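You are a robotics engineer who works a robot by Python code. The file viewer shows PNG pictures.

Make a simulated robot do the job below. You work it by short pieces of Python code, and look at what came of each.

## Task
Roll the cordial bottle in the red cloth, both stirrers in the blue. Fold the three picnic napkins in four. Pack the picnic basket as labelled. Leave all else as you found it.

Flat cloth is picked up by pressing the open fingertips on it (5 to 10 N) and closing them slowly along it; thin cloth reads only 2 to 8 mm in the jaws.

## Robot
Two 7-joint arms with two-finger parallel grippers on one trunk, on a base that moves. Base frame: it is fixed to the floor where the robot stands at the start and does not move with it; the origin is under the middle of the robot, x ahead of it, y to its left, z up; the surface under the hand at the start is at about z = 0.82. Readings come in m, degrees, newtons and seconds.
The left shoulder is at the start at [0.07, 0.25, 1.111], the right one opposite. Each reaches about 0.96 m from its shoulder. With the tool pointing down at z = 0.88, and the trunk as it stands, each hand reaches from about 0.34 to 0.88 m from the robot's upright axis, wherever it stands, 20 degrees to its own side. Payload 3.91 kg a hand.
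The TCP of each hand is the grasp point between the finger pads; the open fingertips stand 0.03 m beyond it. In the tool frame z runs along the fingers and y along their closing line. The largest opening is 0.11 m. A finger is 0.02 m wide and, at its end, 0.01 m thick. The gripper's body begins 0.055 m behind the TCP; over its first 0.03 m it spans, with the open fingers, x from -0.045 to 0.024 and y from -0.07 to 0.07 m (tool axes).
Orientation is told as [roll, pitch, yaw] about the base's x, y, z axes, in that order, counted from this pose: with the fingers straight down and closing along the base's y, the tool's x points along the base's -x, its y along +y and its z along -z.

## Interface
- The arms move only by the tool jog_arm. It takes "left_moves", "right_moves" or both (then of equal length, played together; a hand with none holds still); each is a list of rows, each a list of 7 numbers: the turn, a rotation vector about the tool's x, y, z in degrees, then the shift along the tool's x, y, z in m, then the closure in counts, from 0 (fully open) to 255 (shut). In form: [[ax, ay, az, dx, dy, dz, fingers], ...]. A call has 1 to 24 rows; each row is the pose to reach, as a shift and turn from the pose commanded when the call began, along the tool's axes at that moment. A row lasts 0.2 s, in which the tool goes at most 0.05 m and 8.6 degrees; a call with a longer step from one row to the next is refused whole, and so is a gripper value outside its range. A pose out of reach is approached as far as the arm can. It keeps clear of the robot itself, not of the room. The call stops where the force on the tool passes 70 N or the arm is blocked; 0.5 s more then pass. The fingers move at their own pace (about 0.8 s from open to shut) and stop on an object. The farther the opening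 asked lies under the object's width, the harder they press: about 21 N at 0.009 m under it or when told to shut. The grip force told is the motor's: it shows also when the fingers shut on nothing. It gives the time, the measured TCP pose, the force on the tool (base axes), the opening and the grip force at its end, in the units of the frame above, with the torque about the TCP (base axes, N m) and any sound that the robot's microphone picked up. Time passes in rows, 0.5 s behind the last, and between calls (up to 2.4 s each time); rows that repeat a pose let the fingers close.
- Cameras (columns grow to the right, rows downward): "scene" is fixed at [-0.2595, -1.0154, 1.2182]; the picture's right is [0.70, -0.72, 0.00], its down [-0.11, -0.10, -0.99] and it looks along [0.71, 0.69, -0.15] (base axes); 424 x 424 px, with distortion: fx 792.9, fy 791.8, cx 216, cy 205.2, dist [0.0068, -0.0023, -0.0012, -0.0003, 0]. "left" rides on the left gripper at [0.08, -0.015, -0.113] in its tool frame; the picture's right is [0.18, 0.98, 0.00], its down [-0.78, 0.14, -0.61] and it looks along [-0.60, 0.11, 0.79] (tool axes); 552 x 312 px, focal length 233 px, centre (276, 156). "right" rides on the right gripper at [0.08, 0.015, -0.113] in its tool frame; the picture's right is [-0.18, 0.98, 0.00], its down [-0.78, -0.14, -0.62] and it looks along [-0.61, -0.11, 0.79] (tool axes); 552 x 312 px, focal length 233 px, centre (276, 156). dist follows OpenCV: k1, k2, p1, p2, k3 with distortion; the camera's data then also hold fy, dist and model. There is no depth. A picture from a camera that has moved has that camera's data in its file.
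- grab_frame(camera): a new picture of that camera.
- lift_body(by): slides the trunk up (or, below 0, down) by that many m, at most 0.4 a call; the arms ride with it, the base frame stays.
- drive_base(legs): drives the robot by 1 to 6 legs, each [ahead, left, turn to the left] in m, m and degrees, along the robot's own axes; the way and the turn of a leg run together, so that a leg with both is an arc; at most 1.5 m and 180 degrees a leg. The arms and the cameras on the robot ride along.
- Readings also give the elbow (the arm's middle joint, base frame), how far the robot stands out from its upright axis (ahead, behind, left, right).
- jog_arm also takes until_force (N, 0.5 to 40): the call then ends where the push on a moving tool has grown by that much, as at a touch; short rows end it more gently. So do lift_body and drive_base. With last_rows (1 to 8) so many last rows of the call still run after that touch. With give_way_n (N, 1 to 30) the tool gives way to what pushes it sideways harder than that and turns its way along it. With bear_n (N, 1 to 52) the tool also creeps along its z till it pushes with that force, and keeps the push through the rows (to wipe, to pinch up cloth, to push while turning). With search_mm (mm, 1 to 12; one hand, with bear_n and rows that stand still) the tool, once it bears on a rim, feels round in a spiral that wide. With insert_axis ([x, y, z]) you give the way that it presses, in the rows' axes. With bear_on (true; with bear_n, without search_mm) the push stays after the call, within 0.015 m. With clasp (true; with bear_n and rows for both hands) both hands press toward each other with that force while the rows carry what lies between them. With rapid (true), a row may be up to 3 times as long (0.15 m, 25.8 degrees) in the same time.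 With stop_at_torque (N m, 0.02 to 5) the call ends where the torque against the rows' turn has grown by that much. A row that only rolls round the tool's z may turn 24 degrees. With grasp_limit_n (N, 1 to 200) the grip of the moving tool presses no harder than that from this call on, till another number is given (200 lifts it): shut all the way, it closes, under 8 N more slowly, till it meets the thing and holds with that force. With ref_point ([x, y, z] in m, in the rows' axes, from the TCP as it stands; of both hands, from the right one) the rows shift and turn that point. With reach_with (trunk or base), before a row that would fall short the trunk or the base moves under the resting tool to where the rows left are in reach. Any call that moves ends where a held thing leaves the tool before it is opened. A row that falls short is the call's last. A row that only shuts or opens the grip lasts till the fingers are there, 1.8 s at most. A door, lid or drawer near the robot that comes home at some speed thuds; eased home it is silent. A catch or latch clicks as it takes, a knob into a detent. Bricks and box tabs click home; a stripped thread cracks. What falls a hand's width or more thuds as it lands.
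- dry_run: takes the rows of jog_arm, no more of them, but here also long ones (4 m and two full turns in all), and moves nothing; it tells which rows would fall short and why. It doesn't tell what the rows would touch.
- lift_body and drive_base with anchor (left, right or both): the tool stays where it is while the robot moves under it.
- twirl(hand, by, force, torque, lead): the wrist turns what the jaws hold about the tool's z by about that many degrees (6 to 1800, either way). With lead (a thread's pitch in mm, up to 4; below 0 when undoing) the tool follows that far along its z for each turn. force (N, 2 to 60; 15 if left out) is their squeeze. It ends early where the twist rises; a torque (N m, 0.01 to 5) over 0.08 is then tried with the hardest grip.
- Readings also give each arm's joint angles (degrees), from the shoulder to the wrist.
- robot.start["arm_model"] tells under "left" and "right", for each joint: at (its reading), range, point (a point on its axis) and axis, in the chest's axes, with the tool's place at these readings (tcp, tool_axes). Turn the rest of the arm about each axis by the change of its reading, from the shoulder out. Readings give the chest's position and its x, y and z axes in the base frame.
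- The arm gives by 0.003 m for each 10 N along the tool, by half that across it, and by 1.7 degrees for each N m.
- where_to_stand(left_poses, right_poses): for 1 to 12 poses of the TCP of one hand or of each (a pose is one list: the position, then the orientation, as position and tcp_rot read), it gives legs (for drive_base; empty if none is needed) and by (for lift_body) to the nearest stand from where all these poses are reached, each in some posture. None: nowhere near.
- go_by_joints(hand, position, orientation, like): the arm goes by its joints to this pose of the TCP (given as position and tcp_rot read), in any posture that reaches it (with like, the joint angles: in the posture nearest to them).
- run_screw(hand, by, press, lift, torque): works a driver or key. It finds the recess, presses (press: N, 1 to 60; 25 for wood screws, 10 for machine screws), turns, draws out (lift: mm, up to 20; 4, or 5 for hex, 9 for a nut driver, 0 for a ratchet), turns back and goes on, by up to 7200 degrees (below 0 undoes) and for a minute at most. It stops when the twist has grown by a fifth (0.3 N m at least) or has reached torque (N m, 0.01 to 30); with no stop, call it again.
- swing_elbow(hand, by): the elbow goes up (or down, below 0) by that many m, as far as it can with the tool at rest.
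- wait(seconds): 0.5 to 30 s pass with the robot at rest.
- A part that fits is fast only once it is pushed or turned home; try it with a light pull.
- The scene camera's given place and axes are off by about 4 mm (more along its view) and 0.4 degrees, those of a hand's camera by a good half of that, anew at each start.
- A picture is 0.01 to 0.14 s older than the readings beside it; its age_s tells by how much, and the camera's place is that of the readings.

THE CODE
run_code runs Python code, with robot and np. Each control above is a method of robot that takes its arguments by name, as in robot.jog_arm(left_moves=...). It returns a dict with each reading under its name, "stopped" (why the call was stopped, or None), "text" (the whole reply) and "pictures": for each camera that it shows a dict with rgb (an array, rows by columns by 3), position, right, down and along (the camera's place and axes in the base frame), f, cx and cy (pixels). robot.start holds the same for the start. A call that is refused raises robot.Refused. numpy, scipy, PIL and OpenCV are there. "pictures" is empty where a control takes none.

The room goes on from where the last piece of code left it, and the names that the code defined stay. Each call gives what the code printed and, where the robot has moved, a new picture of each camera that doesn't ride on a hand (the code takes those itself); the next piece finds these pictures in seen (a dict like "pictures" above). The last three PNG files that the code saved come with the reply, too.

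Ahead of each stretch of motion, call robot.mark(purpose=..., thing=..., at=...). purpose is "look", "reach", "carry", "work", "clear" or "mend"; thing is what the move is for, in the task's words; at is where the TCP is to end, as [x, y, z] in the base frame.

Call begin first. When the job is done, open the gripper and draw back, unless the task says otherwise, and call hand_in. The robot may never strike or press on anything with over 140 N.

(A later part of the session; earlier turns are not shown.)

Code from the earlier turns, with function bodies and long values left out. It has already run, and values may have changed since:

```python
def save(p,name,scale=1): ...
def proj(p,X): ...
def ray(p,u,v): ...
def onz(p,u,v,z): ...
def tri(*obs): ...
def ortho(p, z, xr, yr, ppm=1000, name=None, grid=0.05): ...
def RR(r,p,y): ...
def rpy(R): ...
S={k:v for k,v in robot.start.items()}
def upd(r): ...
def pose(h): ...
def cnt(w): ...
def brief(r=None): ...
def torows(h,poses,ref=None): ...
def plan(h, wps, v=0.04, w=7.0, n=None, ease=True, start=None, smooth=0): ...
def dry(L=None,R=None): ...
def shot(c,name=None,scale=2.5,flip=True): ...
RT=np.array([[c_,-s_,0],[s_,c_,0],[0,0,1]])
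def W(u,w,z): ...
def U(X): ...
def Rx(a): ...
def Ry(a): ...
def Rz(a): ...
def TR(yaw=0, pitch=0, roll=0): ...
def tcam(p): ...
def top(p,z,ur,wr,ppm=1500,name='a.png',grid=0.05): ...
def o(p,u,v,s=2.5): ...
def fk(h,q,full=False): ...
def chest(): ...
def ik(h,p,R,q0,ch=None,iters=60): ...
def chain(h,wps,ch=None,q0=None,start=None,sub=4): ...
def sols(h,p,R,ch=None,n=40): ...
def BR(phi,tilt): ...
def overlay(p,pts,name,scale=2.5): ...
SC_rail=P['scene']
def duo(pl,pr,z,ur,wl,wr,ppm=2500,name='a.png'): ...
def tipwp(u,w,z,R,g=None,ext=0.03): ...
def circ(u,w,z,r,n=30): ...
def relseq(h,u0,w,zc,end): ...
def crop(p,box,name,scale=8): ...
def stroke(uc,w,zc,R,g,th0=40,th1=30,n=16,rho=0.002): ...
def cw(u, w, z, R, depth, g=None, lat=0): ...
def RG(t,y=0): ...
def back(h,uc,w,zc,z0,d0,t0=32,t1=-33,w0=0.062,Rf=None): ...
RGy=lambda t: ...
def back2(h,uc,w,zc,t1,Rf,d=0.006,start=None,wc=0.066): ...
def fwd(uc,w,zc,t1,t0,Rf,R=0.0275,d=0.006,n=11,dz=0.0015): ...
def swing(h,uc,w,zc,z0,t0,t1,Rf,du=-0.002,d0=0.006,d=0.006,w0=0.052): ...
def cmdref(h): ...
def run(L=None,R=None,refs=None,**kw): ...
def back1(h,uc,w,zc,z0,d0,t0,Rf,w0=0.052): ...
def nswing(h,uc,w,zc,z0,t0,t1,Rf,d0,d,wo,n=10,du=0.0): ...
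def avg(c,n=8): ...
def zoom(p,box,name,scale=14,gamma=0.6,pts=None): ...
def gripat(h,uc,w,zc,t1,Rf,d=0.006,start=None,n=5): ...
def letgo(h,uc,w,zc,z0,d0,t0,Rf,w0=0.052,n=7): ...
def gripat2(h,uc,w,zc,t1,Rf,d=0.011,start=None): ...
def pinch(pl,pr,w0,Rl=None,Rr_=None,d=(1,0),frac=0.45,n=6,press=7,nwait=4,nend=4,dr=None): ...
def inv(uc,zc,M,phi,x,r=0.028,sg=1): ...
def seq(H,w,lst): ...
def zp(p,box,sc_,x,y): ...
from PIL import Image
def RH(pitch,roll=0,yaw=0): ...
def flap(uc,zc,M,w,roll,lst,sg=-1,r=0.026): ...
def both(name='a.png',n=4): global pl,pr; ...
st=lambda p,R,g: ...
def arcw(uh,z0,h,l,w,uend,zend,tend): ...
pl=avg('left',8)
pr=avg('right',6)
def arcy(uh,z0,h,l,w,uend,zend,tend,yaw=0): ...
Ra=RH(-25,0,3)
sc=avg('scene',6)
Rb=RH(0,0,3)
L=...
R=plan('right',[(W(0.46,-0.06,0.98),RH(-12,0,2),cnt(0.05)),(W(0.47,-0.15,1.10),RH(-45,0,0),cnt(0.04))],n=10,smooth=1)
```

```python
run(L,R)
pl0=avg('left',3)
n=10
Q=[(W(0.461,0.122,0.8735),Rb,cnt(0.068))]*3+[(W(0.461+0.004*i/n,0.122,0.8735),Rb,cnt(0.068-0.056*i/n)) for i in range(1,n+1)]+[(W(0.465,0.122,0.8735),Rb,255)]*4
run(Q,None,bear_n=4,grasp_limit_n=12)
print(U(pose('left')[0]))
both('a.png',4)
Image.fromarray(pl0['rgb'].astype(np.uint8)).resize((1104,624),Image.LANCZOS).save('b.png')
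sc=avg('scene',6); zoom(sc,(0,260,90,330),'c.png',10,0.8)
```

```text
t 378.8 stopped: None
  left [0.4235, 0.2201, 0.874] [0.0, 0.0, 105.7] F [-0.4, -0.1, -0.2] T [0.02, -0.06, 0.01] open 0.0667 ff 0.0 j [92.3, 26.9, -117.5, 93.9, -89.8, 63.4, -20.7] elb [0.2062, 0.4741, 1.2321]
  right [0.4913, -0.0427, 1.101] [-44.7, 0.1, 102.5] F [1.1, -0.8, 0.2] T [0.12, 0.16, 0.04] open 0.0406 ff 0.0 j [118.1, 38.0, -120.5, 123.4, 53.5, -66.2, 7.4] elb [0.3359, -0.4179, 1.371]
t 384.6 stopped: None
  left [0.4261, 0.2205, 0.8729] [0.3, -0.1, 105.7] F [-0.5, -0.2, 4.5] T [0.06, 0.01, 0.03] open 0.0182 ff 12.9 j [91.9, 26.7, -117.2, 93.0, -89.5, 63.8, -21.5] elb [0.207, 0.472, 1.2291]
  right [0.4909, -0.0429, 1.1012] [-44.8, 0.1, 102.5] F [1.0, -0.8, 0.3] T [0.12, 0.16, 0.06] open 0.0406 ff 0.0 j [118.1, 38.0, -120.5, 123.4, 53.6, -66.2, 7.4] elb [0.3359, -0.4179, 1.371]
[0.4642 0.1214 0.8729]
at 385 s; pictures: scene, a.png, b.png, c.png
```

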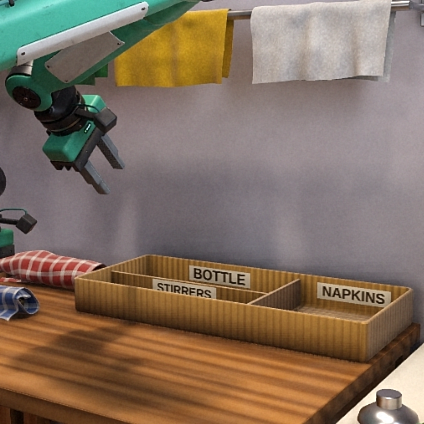

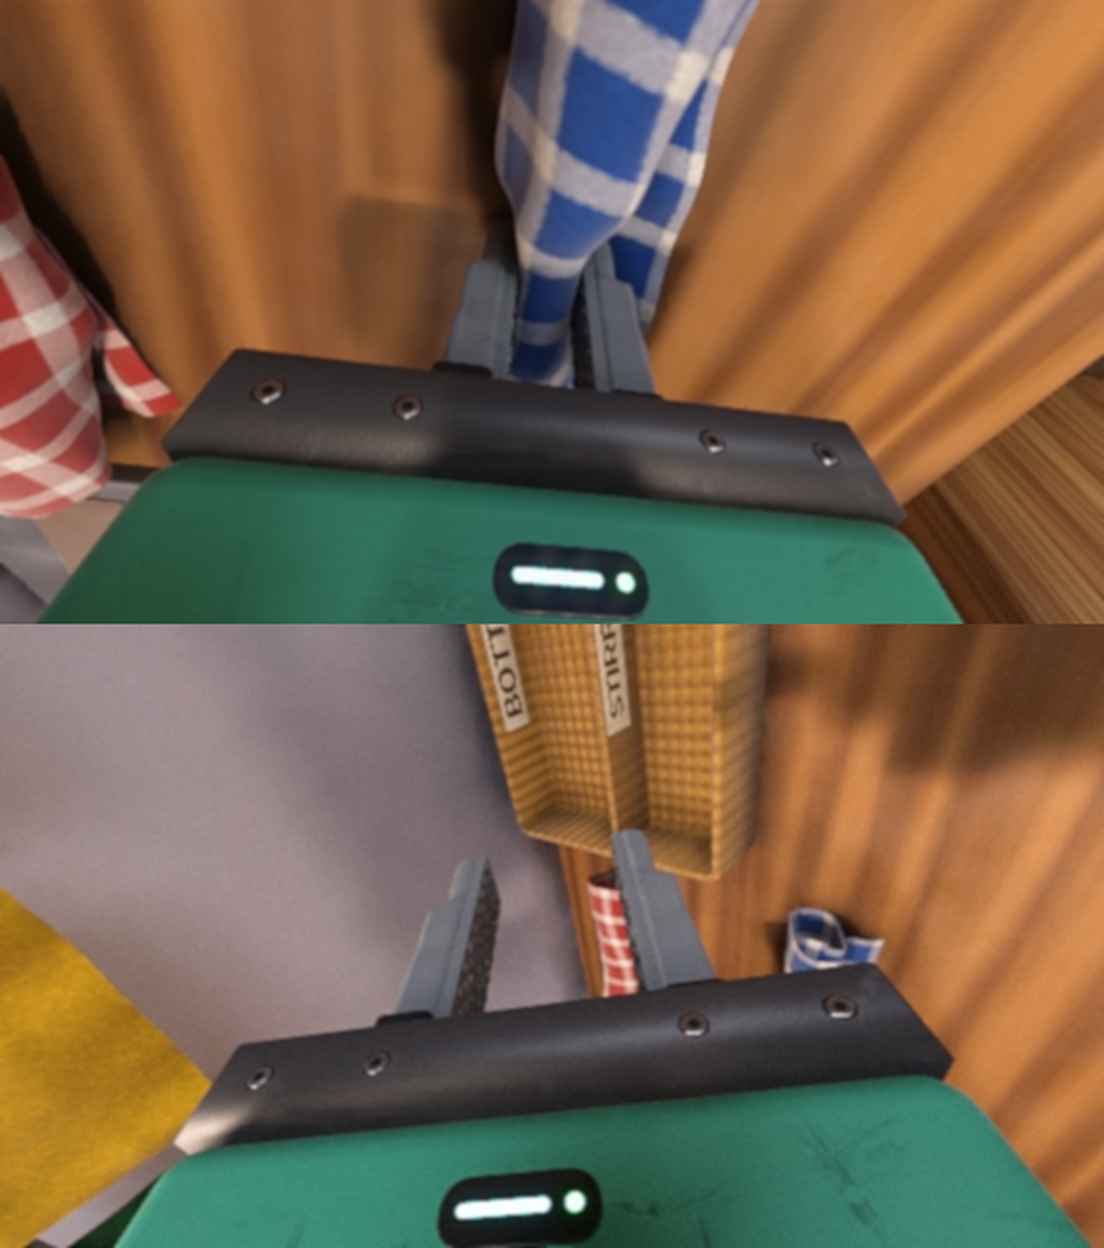

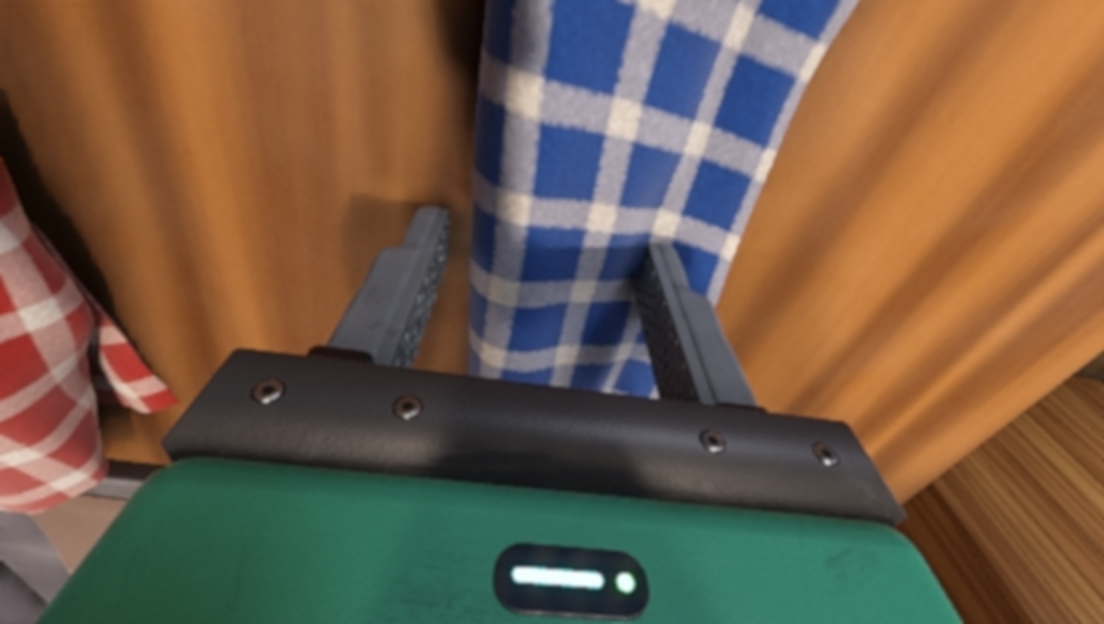

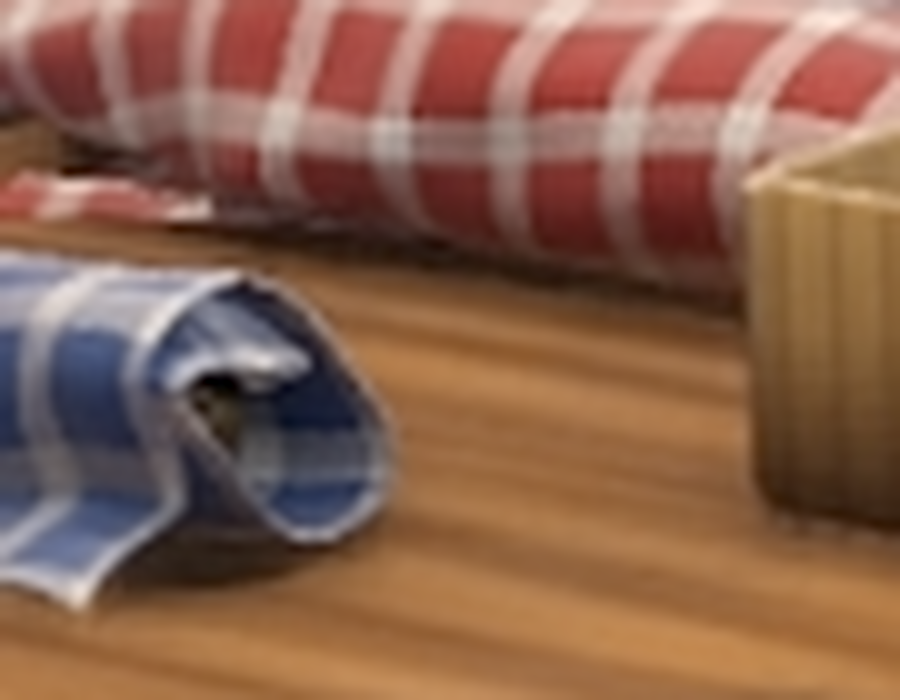

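```python
robot.mark(purpose="work",thing="blue cloth roll with both stirrers",at=list(map(float,tipwp(0.525,0.122,0.882,RH(-20,0,0))[0])))
L=plan('left',[tipwp(0.465,0.122,0.856,Rb,255),tipwp(0.48,0.122,0.875,RH(-8,0,2),255),tipwp(0.525,0.122,0.882,RH(-20,0,0),255)],v=0.012,w=4,n=10,smooth=1)
run(L,None)
both('a.png',4)
sc=avg('scene',6); zoom(sc,(0,240,90,330),'c.png',10,0.8)
```

```text
t 387.7 stopped: None
  left [0.4755, 0.2327, 0.9102] [-20.1, 0.1, 102.8] F [-0.3, -0.5, -0.3] T [0.05, -0.01, 0.01] open 0.0168 ff 12.9 j [97.2, 27.4, -120.0, 97.9, -109.5, 56.9, -10.6] elb [0.202, 0.477, 1.259]
  right [0.4915, -0.0429, 1.1014] [-44.7, 0.1, 102.5] F [1.2, -0.7, 0.4] T [0.11, 0.18, 0.06] open 0.0406 ff 0.0 j [118.4, 38.0, -120.4, 123.4, 54.0, -66.2, 7.2] elb [0.3351, -0.4178, 1.3699]
at 389 s; pictures: scene, a.png, c.png
```

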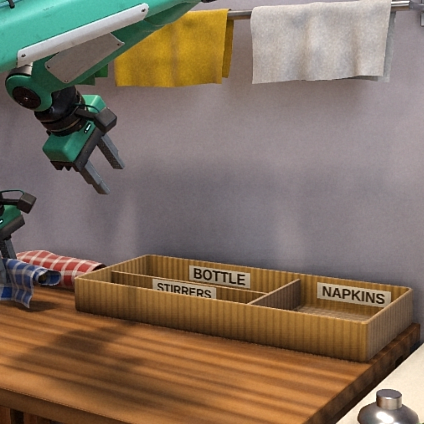

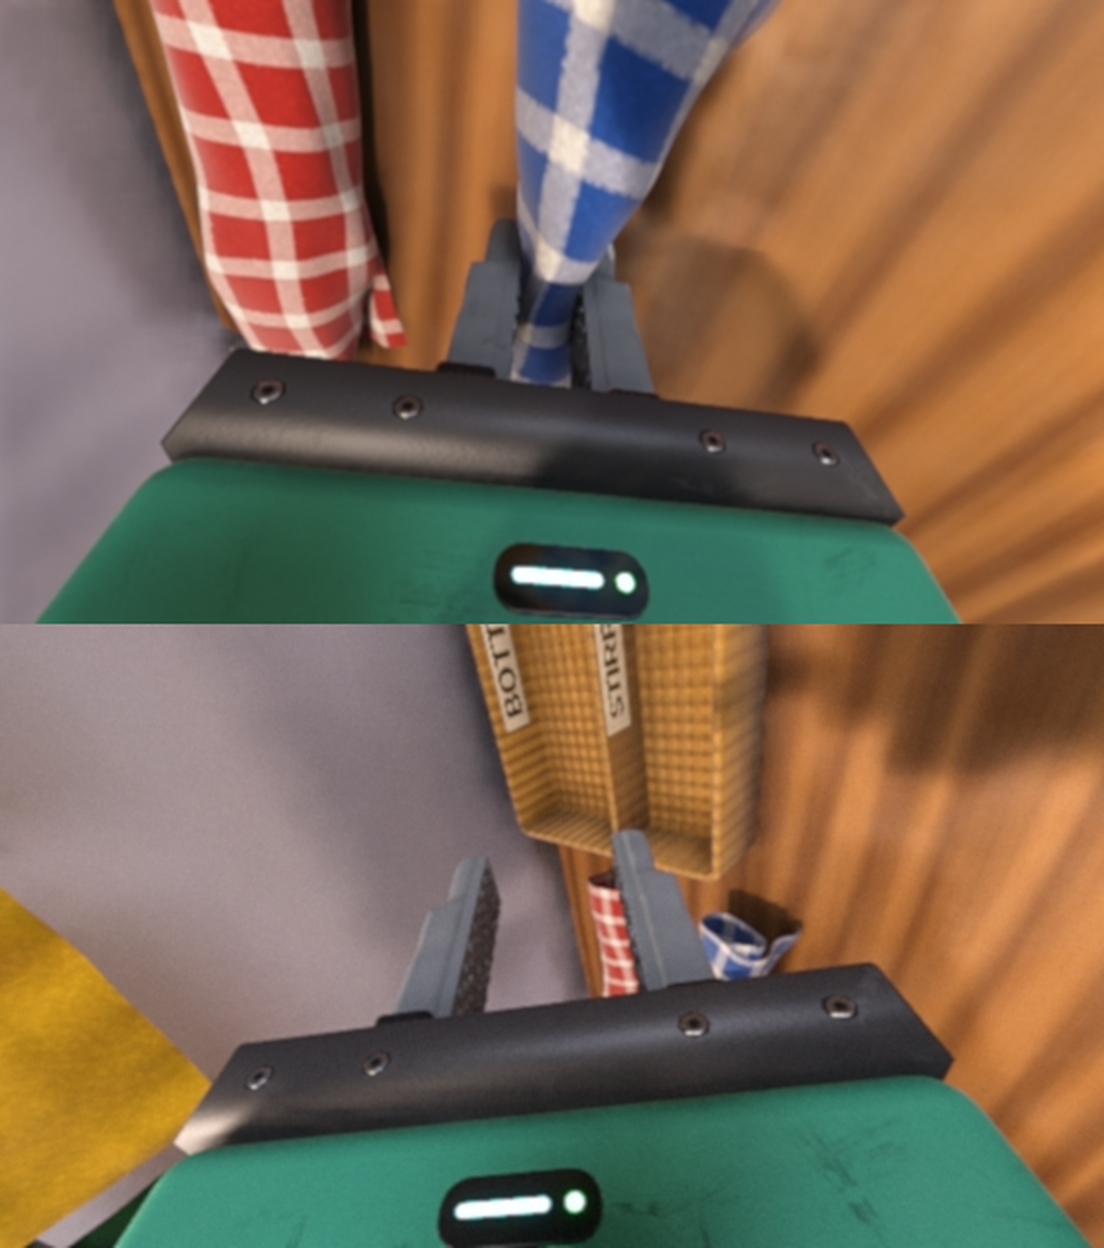

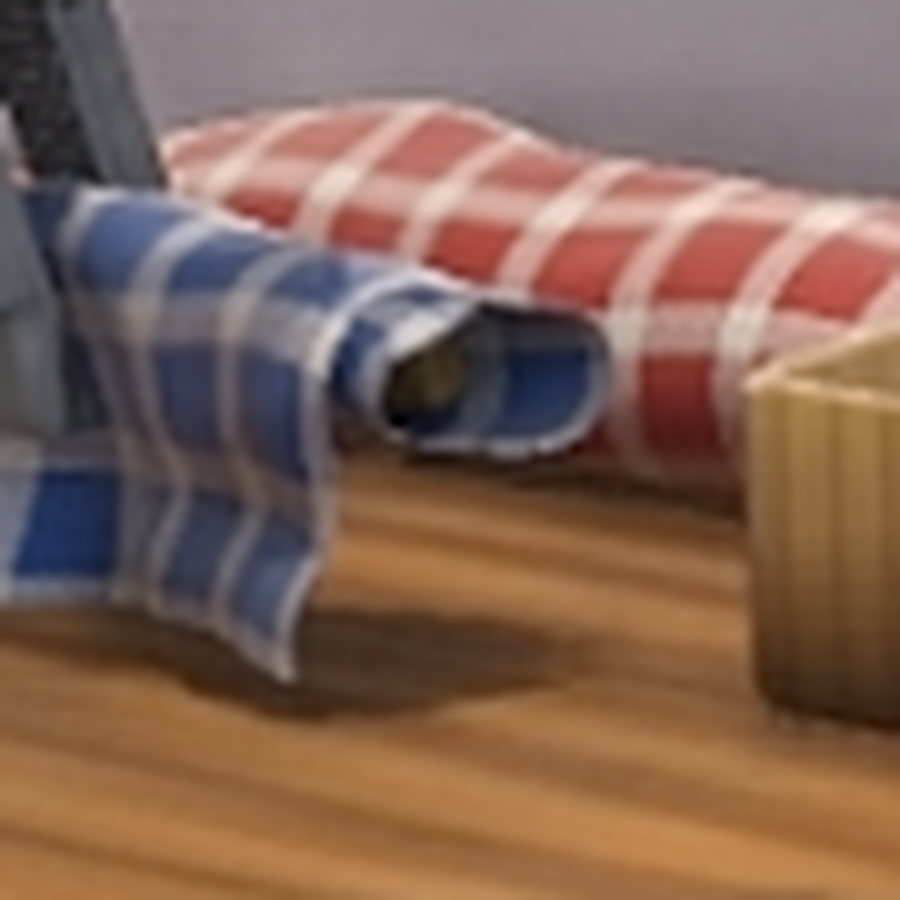

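```python
Ra=RH(-20,0,0)
robot.mark(purpose="work",thing="blue cloth roll with both stirrers",at=list(map(float,tipwp(0.467,0.122,0.852,Ra)[0])))
L=plan('left',[tipwp(0.518,0.122,0.873,Ra,255),tipwp(0.495,0.122,0.862,Ra,255),tipwp(0.467,0.122,0.8525,Ra,255)],v=0.010,n=8,smooth=1)
run(L,None)
pa=avg('left',3); sa=avg('scene',6); zoom(sa,(0,240,90,330),'c.png',10,0.8)
Image.fromarray(pa['rgb'].astype(np.uint8)).resize((1104,624),Image.LANCZOS).save('b.png')
```

```text
t 391.1 stopped: None
  left [0.4188, 0.22, 0.8806] [-20.1, 0.1, 102.7] F [0.0, -0.2, -0.2] T [0.03, 0.02, 0.0] open 0.0168 ff 12.5 j [94.7, 29.4, -121.5, 106.8, -118.3, 58.3, -0.7] elb [0.1939, 0.4881, 1.2431]
  right [0.4912, -0.0427, 1.101] [-44.7, 0.1, 102.5] F [1.2, -0.7, 0.2] T [0.1, 0.18, 0.06] open 0.0406 ff 0.2 j [118.4, 38.0, -120.4, 123.4, 53.9, -66.2, 7.2] elb [0.3351, -0.4178, 1.3699]
at 392 s; pictures: scene, c.png, b.png
```

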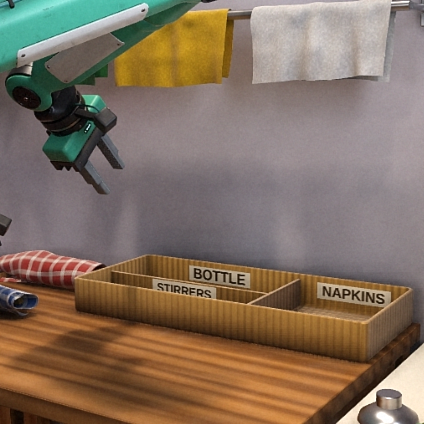

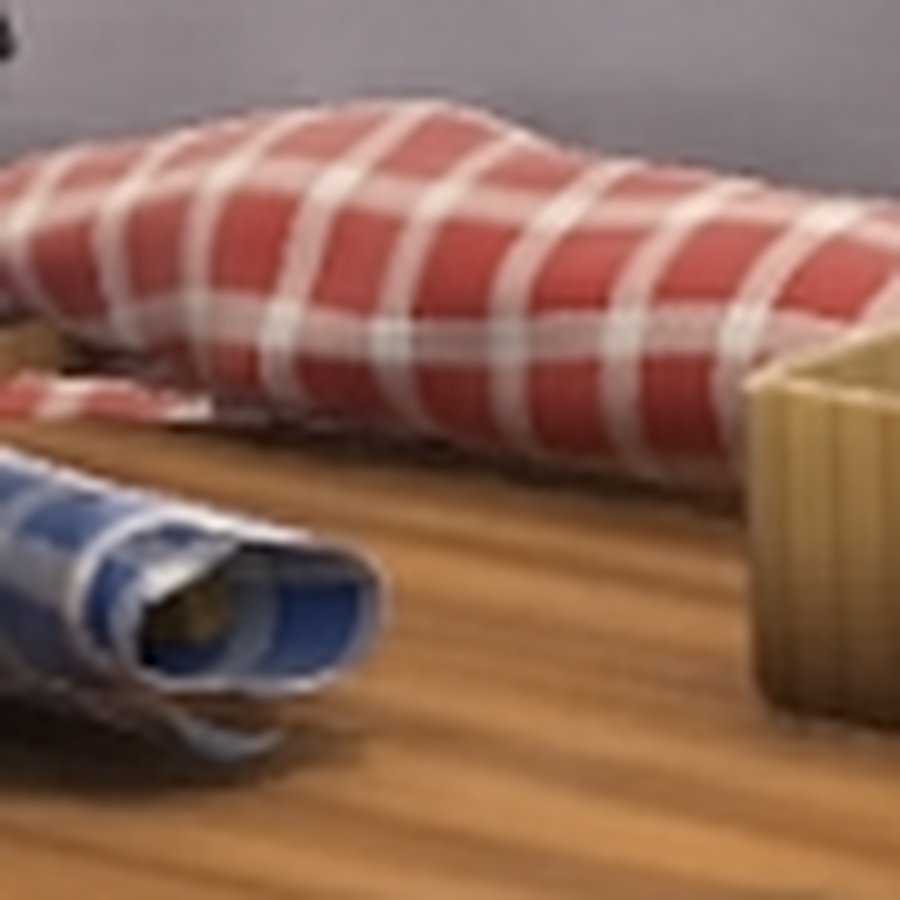

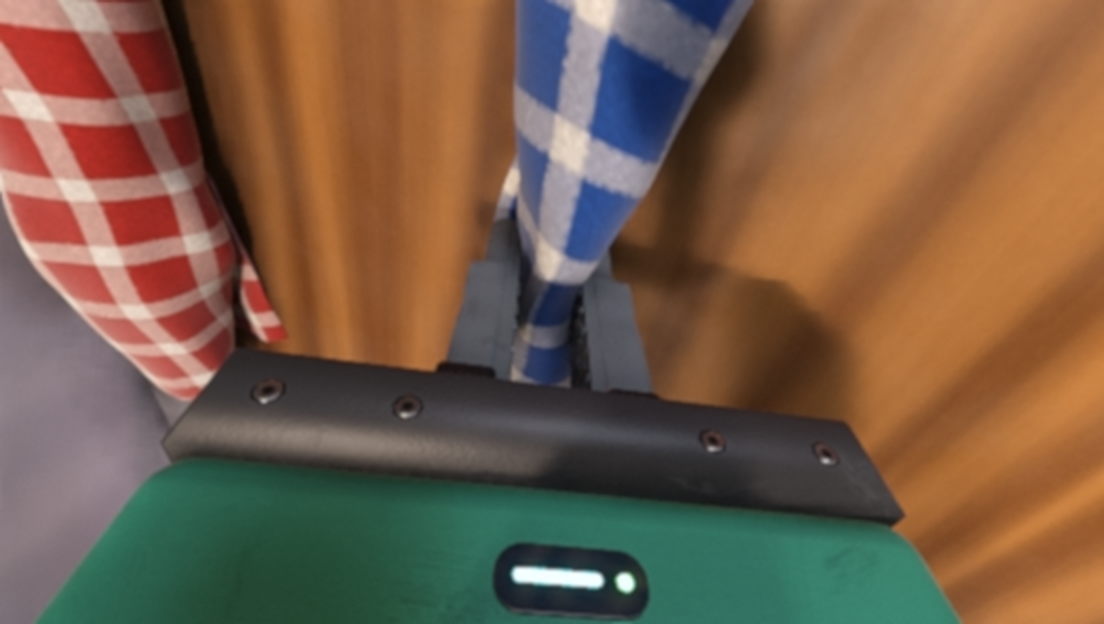

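```python
def onu(p,x,y,u):
    o_,d_=ray(p,x,y); oo=U(o_); dd=RT.T@d_; return oo+dd*(u-oo[0])/dd[0]
pr1=avg('right',6)
sc=SC_rail
zoom(sc,(0,0,424,110),'a.png',3.6,0.9)
s3=lambda x,y:((x+.5)/3-.5,(y+.5)/3-.5)
sc1=avg('scene',6)
for u in(0.66,0.68,0.70,0.72,0.74):
    a=onu(sc1,*s3(350,258),u); b=onu(sc1,*s3(665,247),u)
    c=onu(pr1,(0+.5)/2-.5,(890-624+.5)/2-.5,u); e=onu(pr1,(208+.5)/2-.5,(1080-624+.5)/2-.5,u)
    print(u,'scene',a.round(3),b.round(3),'right',c.round(3),e.round(3))
zoom(pr1,(0,100,200,312),'b.png',5,0.8)
```

```text
0.66 scene [ 0.66  -0.029  1.216] [ 0.66  -0.249  1.223] right [ 0.66  -0.171  1.224] [ 0.66  -0.04   1.222]
0.68 scene [ 0.68  -0.013  1.216] [ 0.68  -0.237  1.223] right [ 0.68  -0.166  1.228] [ 0.68  -0.026  1.226]
0.7 scene [0.7   0.003 1.216] [ 0.7   -0.225  1.223] right [ 0.7   -0.162  1.232] [ 0.7   -0.013  1.23 ]
0.72 scene [0.72  0.019 1.216] [ 0.72  -0.213  1.223] right [ 0.72  -0.158  1.235] [0.72  0.001 1.234]
0.74 scene [0.74  0.035 1.216] [ 0.74  -0.201  1.223] right [ 0.74  -0.154  1.239] [0.74  0.014 1.237]
at 394 s; pictures: a.png, b.png
```

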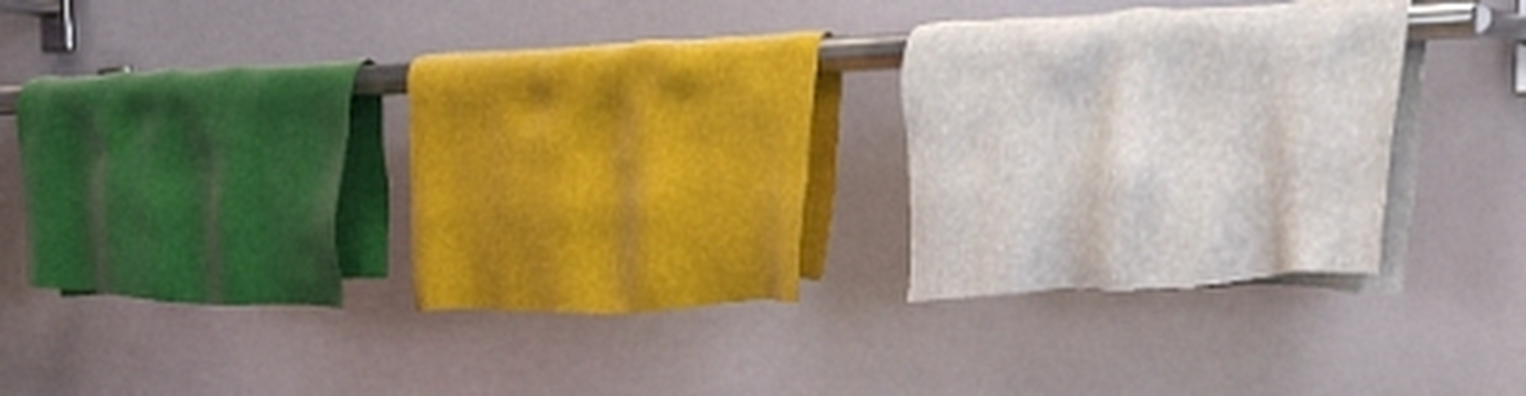

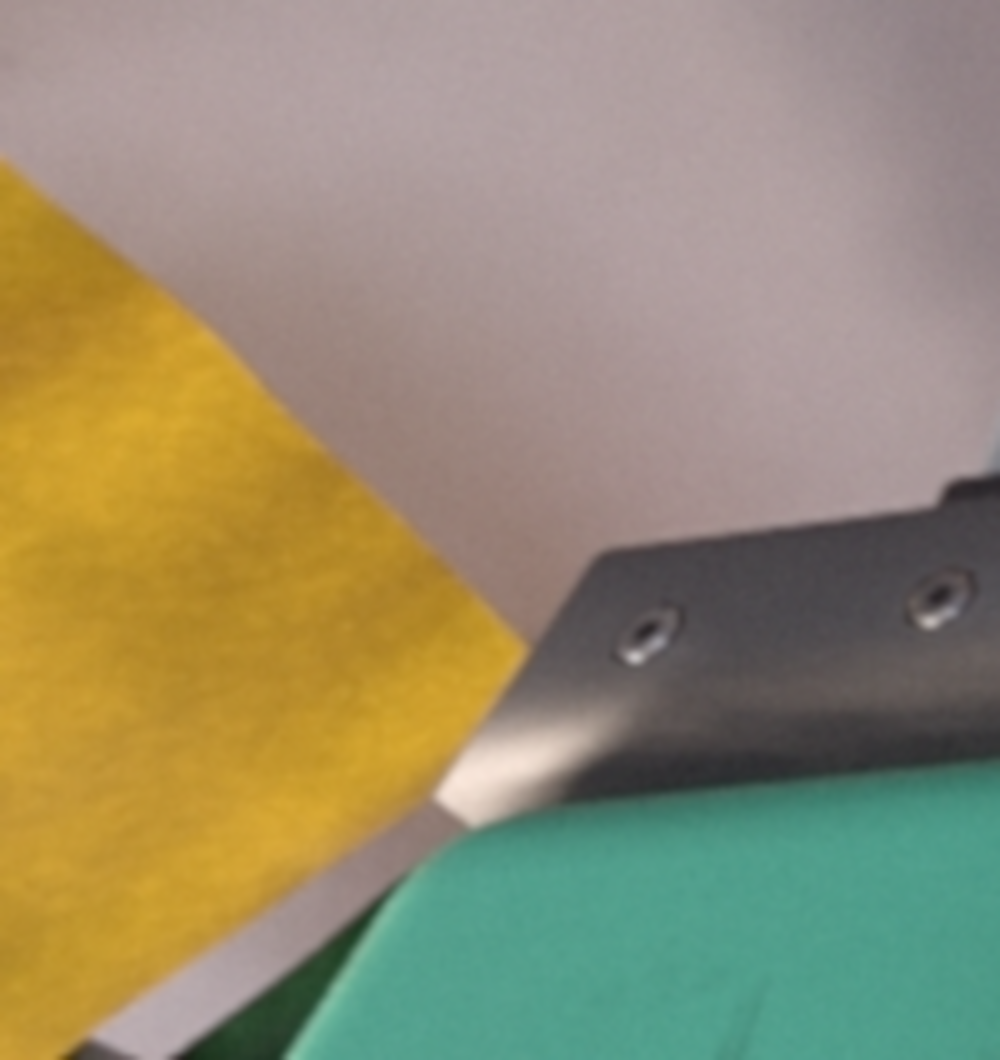

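```python
cp,cR=chest()
def test(h,poses,du,dw,dz,q0=None,verbose=True):
    ch=(cp+RT@np.array([du,dw,dz]),cR); q=np.array(q0 if q0 is not None else S[h+'_joint angles']); out=[]
    for p,R in poses:
        q,e,a,el=ik(h,p,R,q,ch); out.append((e,a))
        if verbose: print('  ',h,U(p).round(3),'err %.3f %.1f'%(e,a),q.round(0),el.round(2))
    return out
for du,dz in[(0,0.25),(0.03,0.25),(0.03,0.18)]:
    print(du,dz)
    for h,w in(('left',0.22),('right',0.045)):
        ps=[(W(0.5,w,1.25),RH(-40)),(W(0.55,w,1.43),RH(-45)),(W(0.68,w,1.355),RH(-40)),(W(0.60,w,1.47),RH(-40)),(W(0.45,w,1.2),RH(-20)),(W(0.42,w,0.99),RH(0)),(W(0.28,w,0.88),RH(-25))]
        test(h,ps,du,0,dz)
```

```text
0 0.25
   left [0.5  0.22 1.25] err 0.000 0.0 [  90.   50. -102.  116. -136.   67.  -11.] [0.22 0.54 1.47]
   left [0.55 0.22 1.43] err 0.000 0.0 [ 105.   47.  -95.  109. -119.   72.  -23.] [0.22 0.53 1.54]
   left [0.68  0.22  1.355] err 0.000 0.0 [  96.   35.  -96.   80. -116.   61.  -37.] [0.28 0.46 1.51]
   left [0.6  0.22 1.47] err 0.000 0.0 [ 107.   41.  -93.   94. -109.   73.  -34.] [0.24 0.5  1.57]
   left [0.45 0.22 1.2 ] err 0.000 0.0 [  84.   49.  -98.  114. -118.   73.  -20.] [0.22 0.54 1.44]
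   left [0.42 0.22 0.99] err 0.000 0.0 [  64.   40.  -98.   92. -113.   67.  -32.] [0.23 0.5  1.33]
   left [0.28 0.22 0.88] err 0.022 7.7 [  45.   45. -108.  106. -164.   59.    8.] [0.15 0.52 1.26]
   right [0.5   0.045 1.25 ] err 0.000 0.0 [  91.   12. -103.   99.   48.  -78.    6.] [ 0.34 -0.31  1.48]
   right [0.55  0.045 1.43 ] err 0.000 0.0 [106.  13. -96.  92.  60. -80.  -6.] [ 0.33 -0.31  1.58]
   right [0.68  0.045 1.355] err 0.000 0.0 [ 93.   4. -91.  62.  58. -70. -26.] [ 0.34 -0.26  1.5 ]
   right [0.6   0.045 1.47 ] err 0.000 0.0 [106.   9. -91.  78.  67. -80. -19.] [ 0.33 -0.29  1.58]
   right [0.45  0.045 1.2  ] err 0.000 0.0 [ 86.  13. -99.  98.  64. -80.  -1.] [ 0.34 -0.32  1.44]
   right [0.42  0.045 0.99 ] err 0.000 0.0 [ 63.   9. -96.  76.  65. -74. -17.] [ 0.3  -0.29  1.29]
   right [0.28  0.045 0.88 ] err 0.000 0.0 [ 38.  12. -99.  90.  12. -77.   6.] [ 0.19 -0.31  1.16]
0.03 0.25
   left [0.5  0.22 1.25] err 0.000 0.0 [  90.   52. -102.  121. -137.   69.   -9.] [0.23 0.55 1.47]
   left [0.55 0.22 1.43] err 0.000 0.0 [ 105.   49.  -95.  114. -120.   74.  -21.] [0.24 0.54 1.54]
   left [0.68  0.22  1.355] err 0.000 0.0 [  97.   38.  -96.   87. -117.   63.  -33.] [0.3  0.48 1.51]
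   left [0.6  0.22 1.47] err 0.000 0.0 [ 108.   44.  -93.  100. -109.   75.  -31.] [0.26 0.52 1.57]
   left [0.45 0.22 1.2 ] err 0.000 0.0 [  84.   51.  -98.  119. -119.   74.  -17.] [0.23 0.55 1.44]
   left [0.42 0.22 0.99] err 0.000 0.0 [  63.   43.  -98.   98. -115.   67.  -28.] [0.24 0.51 1.33]
   left [0.28 0.22 0.88] err 0.032 11.1 [  46.   45. -112.  109. -164.   61.   13.] [0.18 0.52 1.26]
   right [0.5   0.045 1.25 ] err 0.000 0.0 [  93.   12. -105.  104.   48.  -80.   11.] [ 0.37 -0.31  1.49]
   right [0.55  0.045 1.43 ] err 0.000 0.0 [108.  13. -97.  98.  62. -81.  -1.] [ 0.35 -0.32  1.59]
   right [0.68  0.045 1.355] err 0.000 0.0 [ 95.   7. -93.  70.  58. -72. -21.] [ 0.37 -0.28  1.51]
   right [0.6   0.045 1.47 ] err 0.000 0.0 [108.  11. -93.  84.  69. -81. -15.] [ 0.35 -0.3   1.59]
   right [0.45  0.045 1.2  ] err 0.000 0.0 [  87.   13. -101.  102.   64.  -80.    4.] [ 0.37 -0.32  1.45]
   right [0.42  0.045 0.99 ] err 0.000 0.0 [ 62.  10. -98.  82.  64. -75. -13.] [ 0.32 -0.3   1.29]
   right [0.28  0.045 0.88 ] err 0.000 0.0 [  36.   12. -100.   93.    9.  -79.    8.] [ 0.21 -0.31  1.15]
0.03 0.18
   left [0.5  0.22 1.25] err 0.000 0.0 [  99.   52. -102.  122. -127.   72.  -12.] [0.23 0.56 1.44]
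   left [0.55 0.22 1.43] err 0.000 0.0 [ 113.   48.  -94.  110. -111.   77.  -25.] [0.23 0.54 1.51]
   left [0.68  0.22  1.355] err 0.000 0.0 [ 103.   37.  -95.   85. -111.   67.  -37.] [0.29 0.48 1.47]
   left [0.6  0.22 1.47] err 0.000 0.0 [ 115.   42.  -93.   95. -103.   78.  -35.] [0.25 0.5  1.53]
   left [0.45 0.22 1.2 ] err 0.000 0.0 [  93.   52.  -98.  121. -110.   77.  -18.] [0.23 0.56 1.42]
   left [0.42 0.22 0.99] err 0.000 0.0 [  70.   46.  -98.  105. -110.   72.  -27.] [0.25 0.52 1.3 ]
   left [0.28 0.22 0.88] err 0.020 6.7 [  47.   51. -107.  120. -164.   67.    7.] [0.16 0.55 1.22]
   right [0.5   0.045 1.25 ] err 0.000 0.0 [ 102.   13. -104.  105.   58.  -80.    9.] [ 0.36 -0.32  1.48]
   right [0.55  0.045 1.43 ] err 0.000 0.0 [115.  13. -97.  94.  70. -81.  -6.] [ 0.33 -0.32  1.57]
   right [0.68  0.045 1.355] err 0.000 0.0 [102.   6. -94.  68.  65. -74. -24.] [ 0.37 -0.27  1.48]
   right [0.6   0.045 1.47 ] err 0.000 0.0 [115.  10. -93.  79.  76. -82. -19.] [ 0.34 -0.29  1.57]
   right [0.45  0.045 1.2  ] err 0.000 0.0 [  96.   13. -101.  104.   74.  -80.    4.] [ 0.37 -0.32  1.45]
   right [0.42  0.045 0.99 ] err 0.000 0.0 [  71.   11. -100.   89.   71.  -77.   -9.] [ 0.35 -0.31  1.27]
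   right [0.28  0.045 0.88 ] err 0.000 0.0 [  47.   12. -105.  103.   18.  -86.   14.] [ 0.26 -0.31  1.13]
at 394 s; pictures: none, as the robot has not moved
```

```python
robot.mark(purpose="clear",thing="blue cloth roll with both stirrers",at=list(map(float,W(0.455,0.16,0.97))))
Ra=RH(-17,0,0)
L=[tipwp(0.465,0.122,0.8497,RH(-19),255),tipwp(0.465,0.122,0.8495,Ra,cnt(0.022)),tipwp(0.465,0.122,0.851,RH(-15),cnt(0.032)),tipwp(0.465,0.122,0.853,RH(-13),cnt(0.044)),tipwp(0.464,0.122,0.856,RH(-12),cnt(0.054)),tipwp(0.463,0.122,0.862,RH(-12),cnt(0.056))]
L+=plan('left',[tipwp(0.457,0.122,0.895,RH(-12),cnt(0.056)),(W(0.44,0.19,0.98),RH(-20),cnt(0.05))],start=L[-1],v=0.03,smooth=1)
run(L,None)
both('a.png',4)
sa=avg('scene',6); zoom(sa,(0,240,90,330),'c.png',10,0.8)
top(pl,0.853,(0.38,0.70),(0.0,0.32),2500,'b.png',0.02)
```

```text
t 397.0 stopped: None
  left [0.3873, 0.2813, 0.9797] [-19.9, -0.1, 102.6] F [-0.3, 0.0, -0.2] T [-0.01, -0.02, -0.01] open 0.0515 ff 0.0 j [106.2, 41.8, -120.6, 116.7, -109.2, 62.2, -9.9] elb [0.1229, 0.5459, 1.3031]
  right [0.4911, -0.0425, 1.1007] [-44.7, 0.1, 102.5] F [1.4, -1.2, 0.2] T [0.14, 0.2, 0.1] open 0.0406 ff 0.1 j [118.0, 38.0, -120.6, 123.3, 53.5, -66.1, 7.4] elb [0.336, -0.418, 1.3709]
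at 397 s; pictures: scene, a.png, c.png, b.png
```

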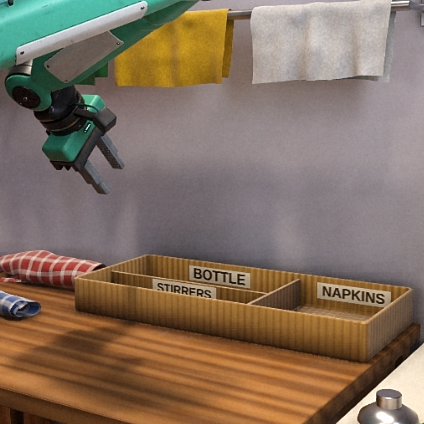

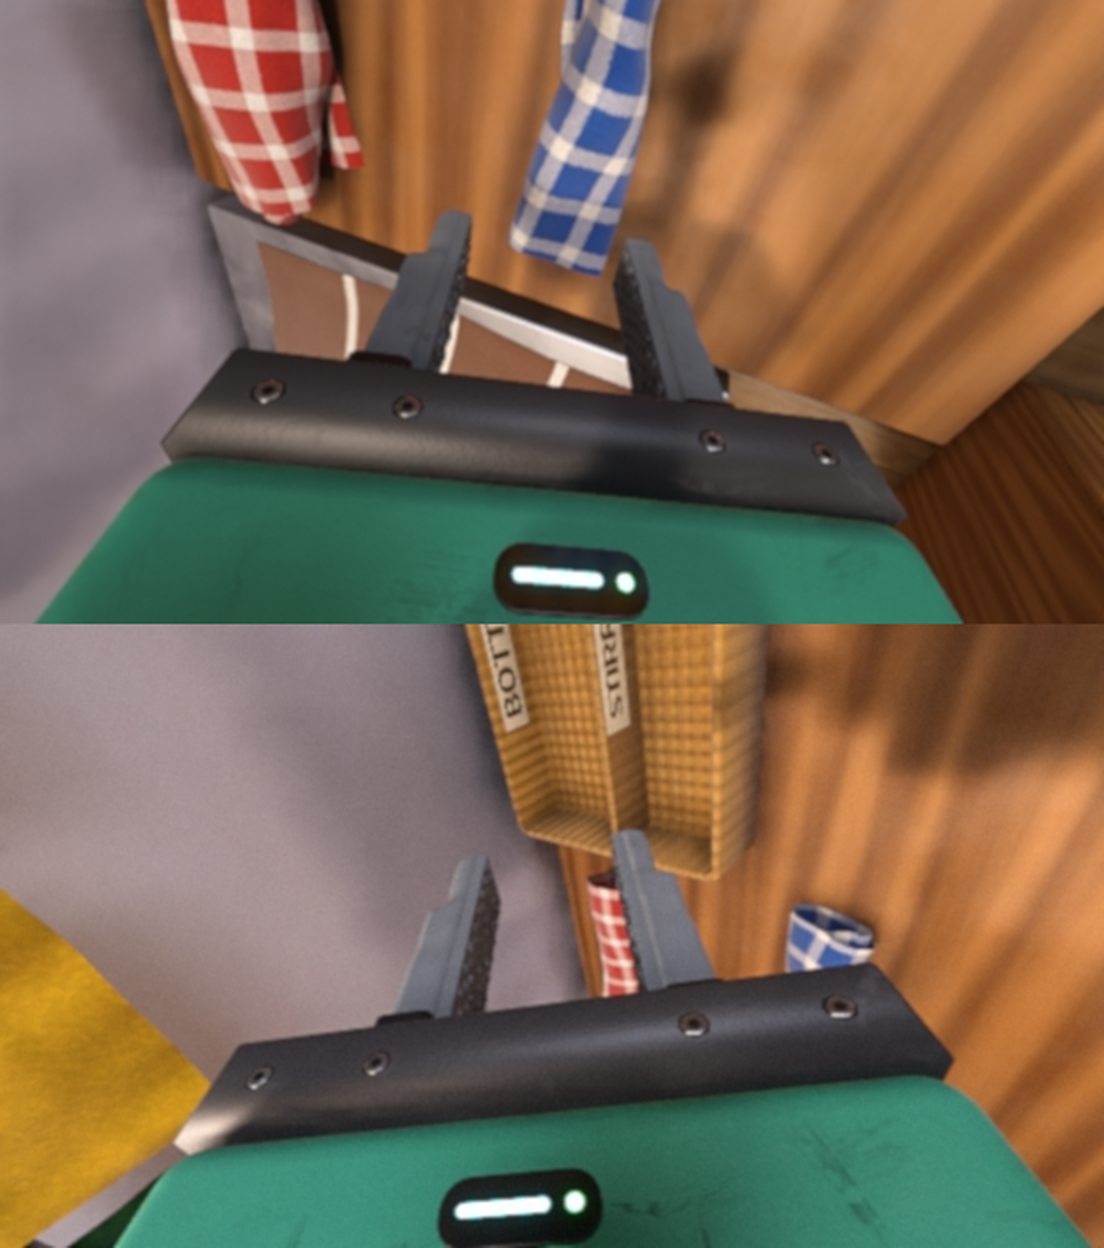

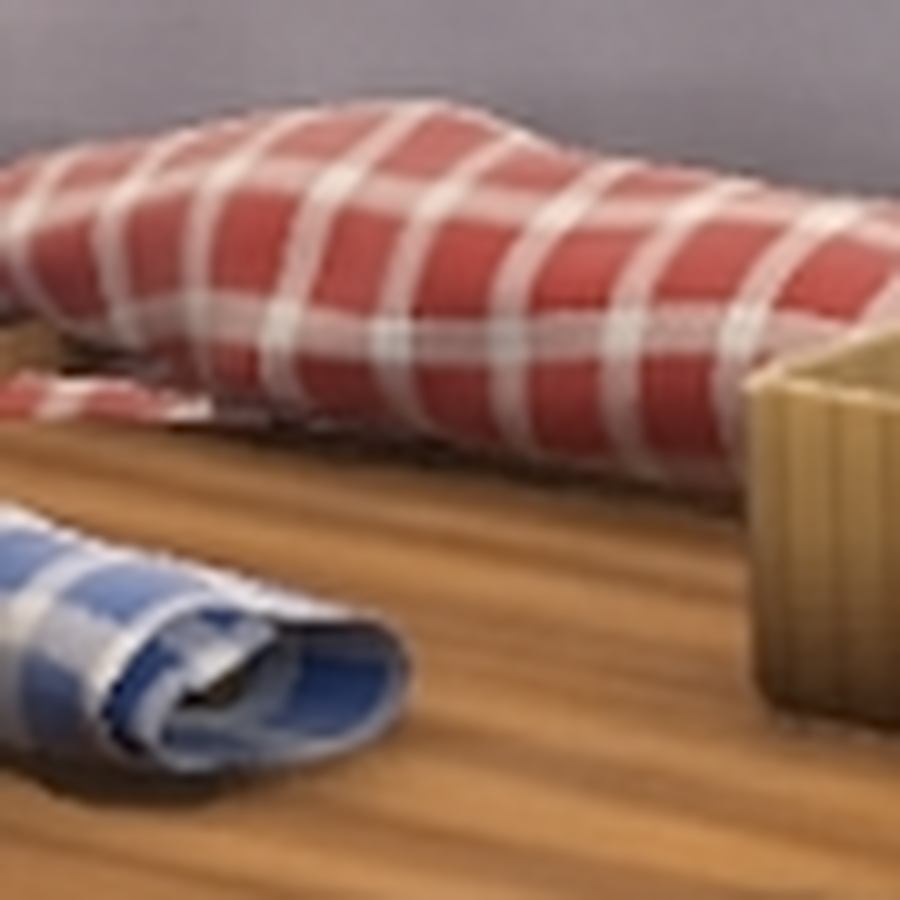

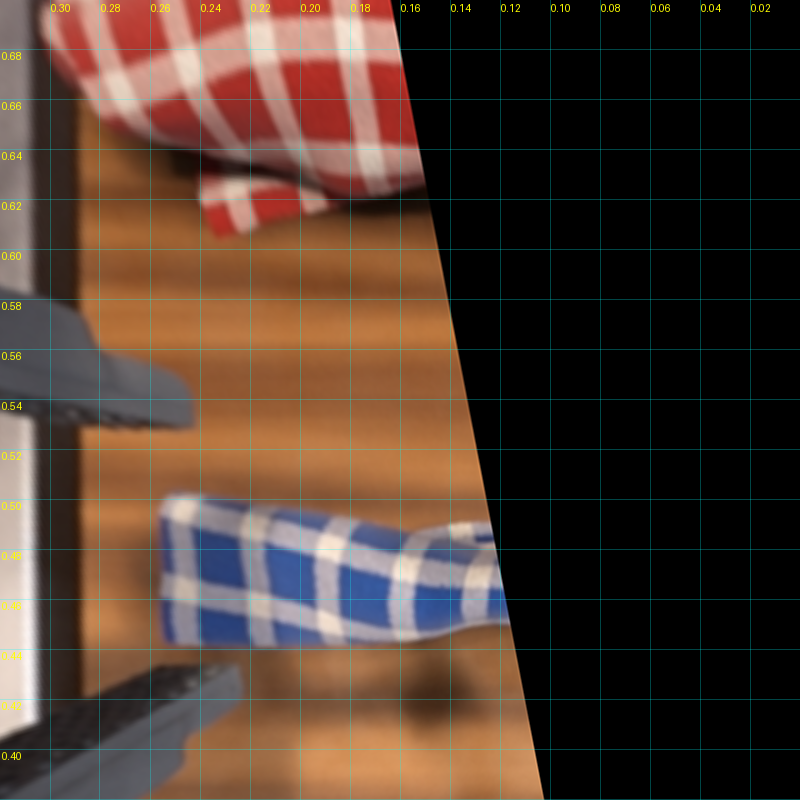

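```python
robot.mark(purpose="reach",thing="green picnic napkin",at=list(map(float,W(0.50,0.21,1.41))))
r=upd(robot.lift_body(by=0.16)); brief(r)
prA=avg('right',4); plA=avg('left',4)
L=plan('left',[(W(0.45,0.20,1.28),RH(-40),cnt(0.045)),(W(0.50,0.21,1.41),RH(-55),cnt(0.04))],n=10,smooth=1)
R=plan('right',[(W(0.475,-0.05,1.35),RH(-50),cnt(0.04)),(W(0.50,0.02,1.41),RH(-55),cnt(0.04))],n=10,smooth=1)
d=dry(L,R)
Image.fromarray(np.vstack([plA['rgb'],prA['rgb']]).astype(np.uint8)).resize((1104,1248),Image.LANCZOS).save('a.png')
```

```text
t 399.4 stopped: None
  left [0.3877, 0.2821, 1.1394] [-19.8, -0.2, 102.6] F [-0.1, -0.2, 0.4] T [0.02, 0.02, -0.01] open 0.0515 ff 0.0 j [106.5, 41.8, -120.9, 116.8, -109.1, 62.1, -9.8] elb [0.123, 0.5461, 1.4641]
  right [0.4916, -0.0418, 1.2595] [-44.7, 0.1, 102.5] F [1.1, -0.9, 0.4] T [0.13, 0.18, 0.06] open 0.0406 ff 0.0 j [118.4, 37.8, -121.0, 123.4, 53.5, -66.0, 7.7] elb [0.336, -0.4159, 1.532]
every row is in reach
at 399 s; pictures: scene, a.png
```

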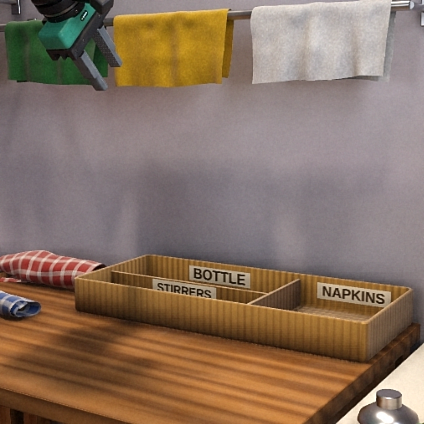

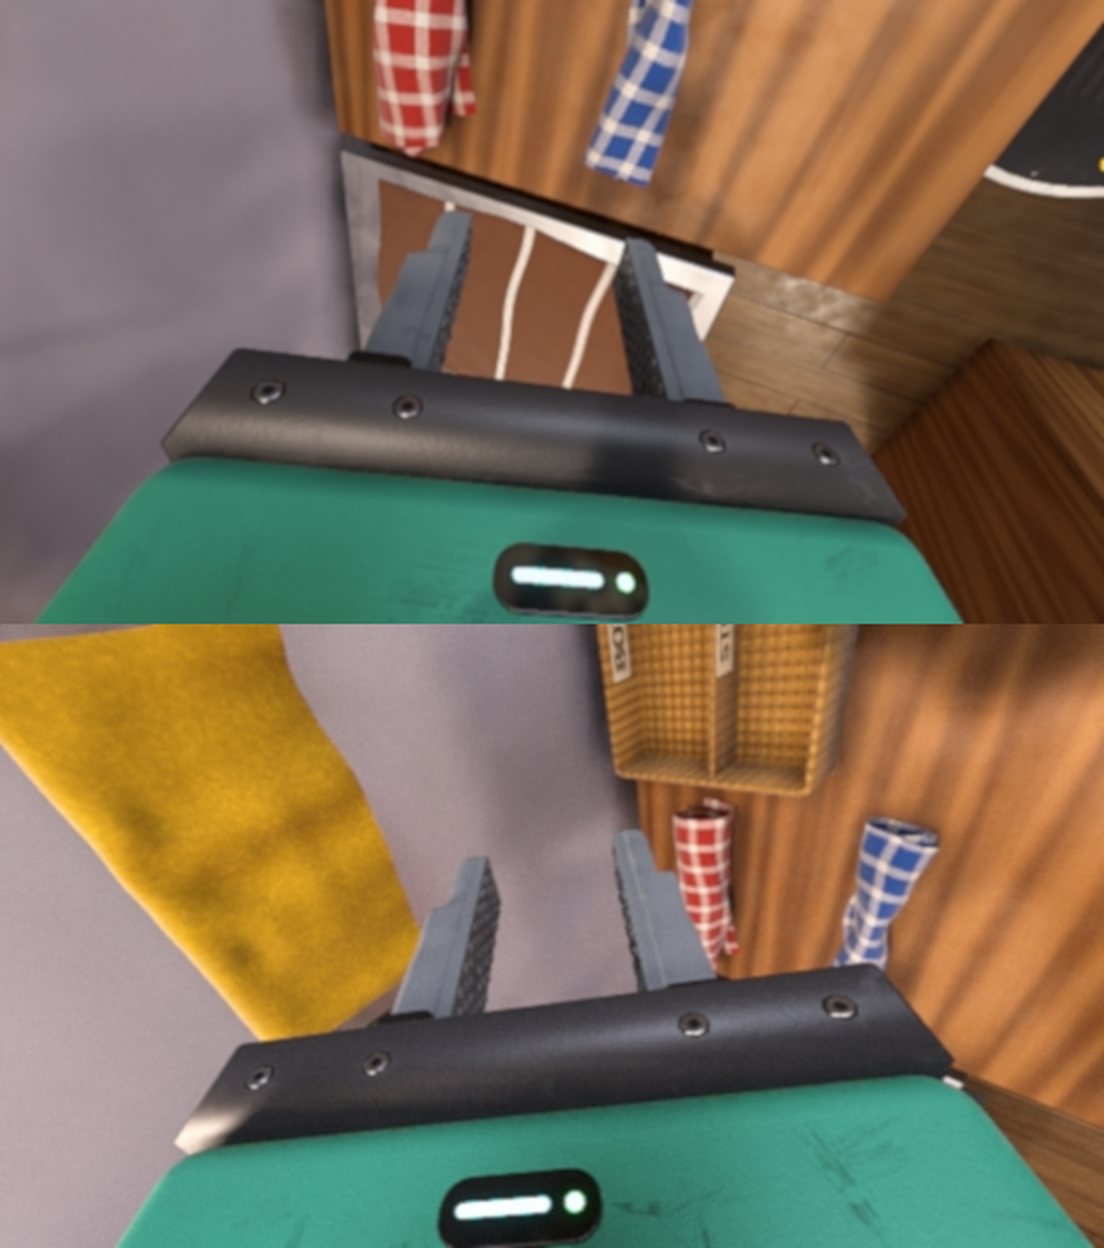

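```python
run(L,R)
both('a.png',6); plB,prB=pl,pr
```

```text
t 402.5 stopped: None
  left [0.4395, 0.3147, 1.4096] [-55.0, 0.1, 102.6] F [-0.5, -0.7, 0.0] T [0.03, 0.02, 0.02] open 0.0413 ff 0.1 j [126.5, 48.5, -111.2, 120.1, -120.5, 67.1, -9.9] elb [0.046, 0.562, 1.546]
  right [0.4818, 0.1297, 1.4109] [-55.1, 0.2, 102.6] F [1.1, -0.6, 0.4] T [0.1, 0.16, 0.04] open 0.0406 ff 0.1 j [126.0, 14.8, -108.7, 105.9, 64.6, -74.1, 8.1] elb [0.33, -0.2661, 1.611]
at 403 s; pictures: scene, a.png
```

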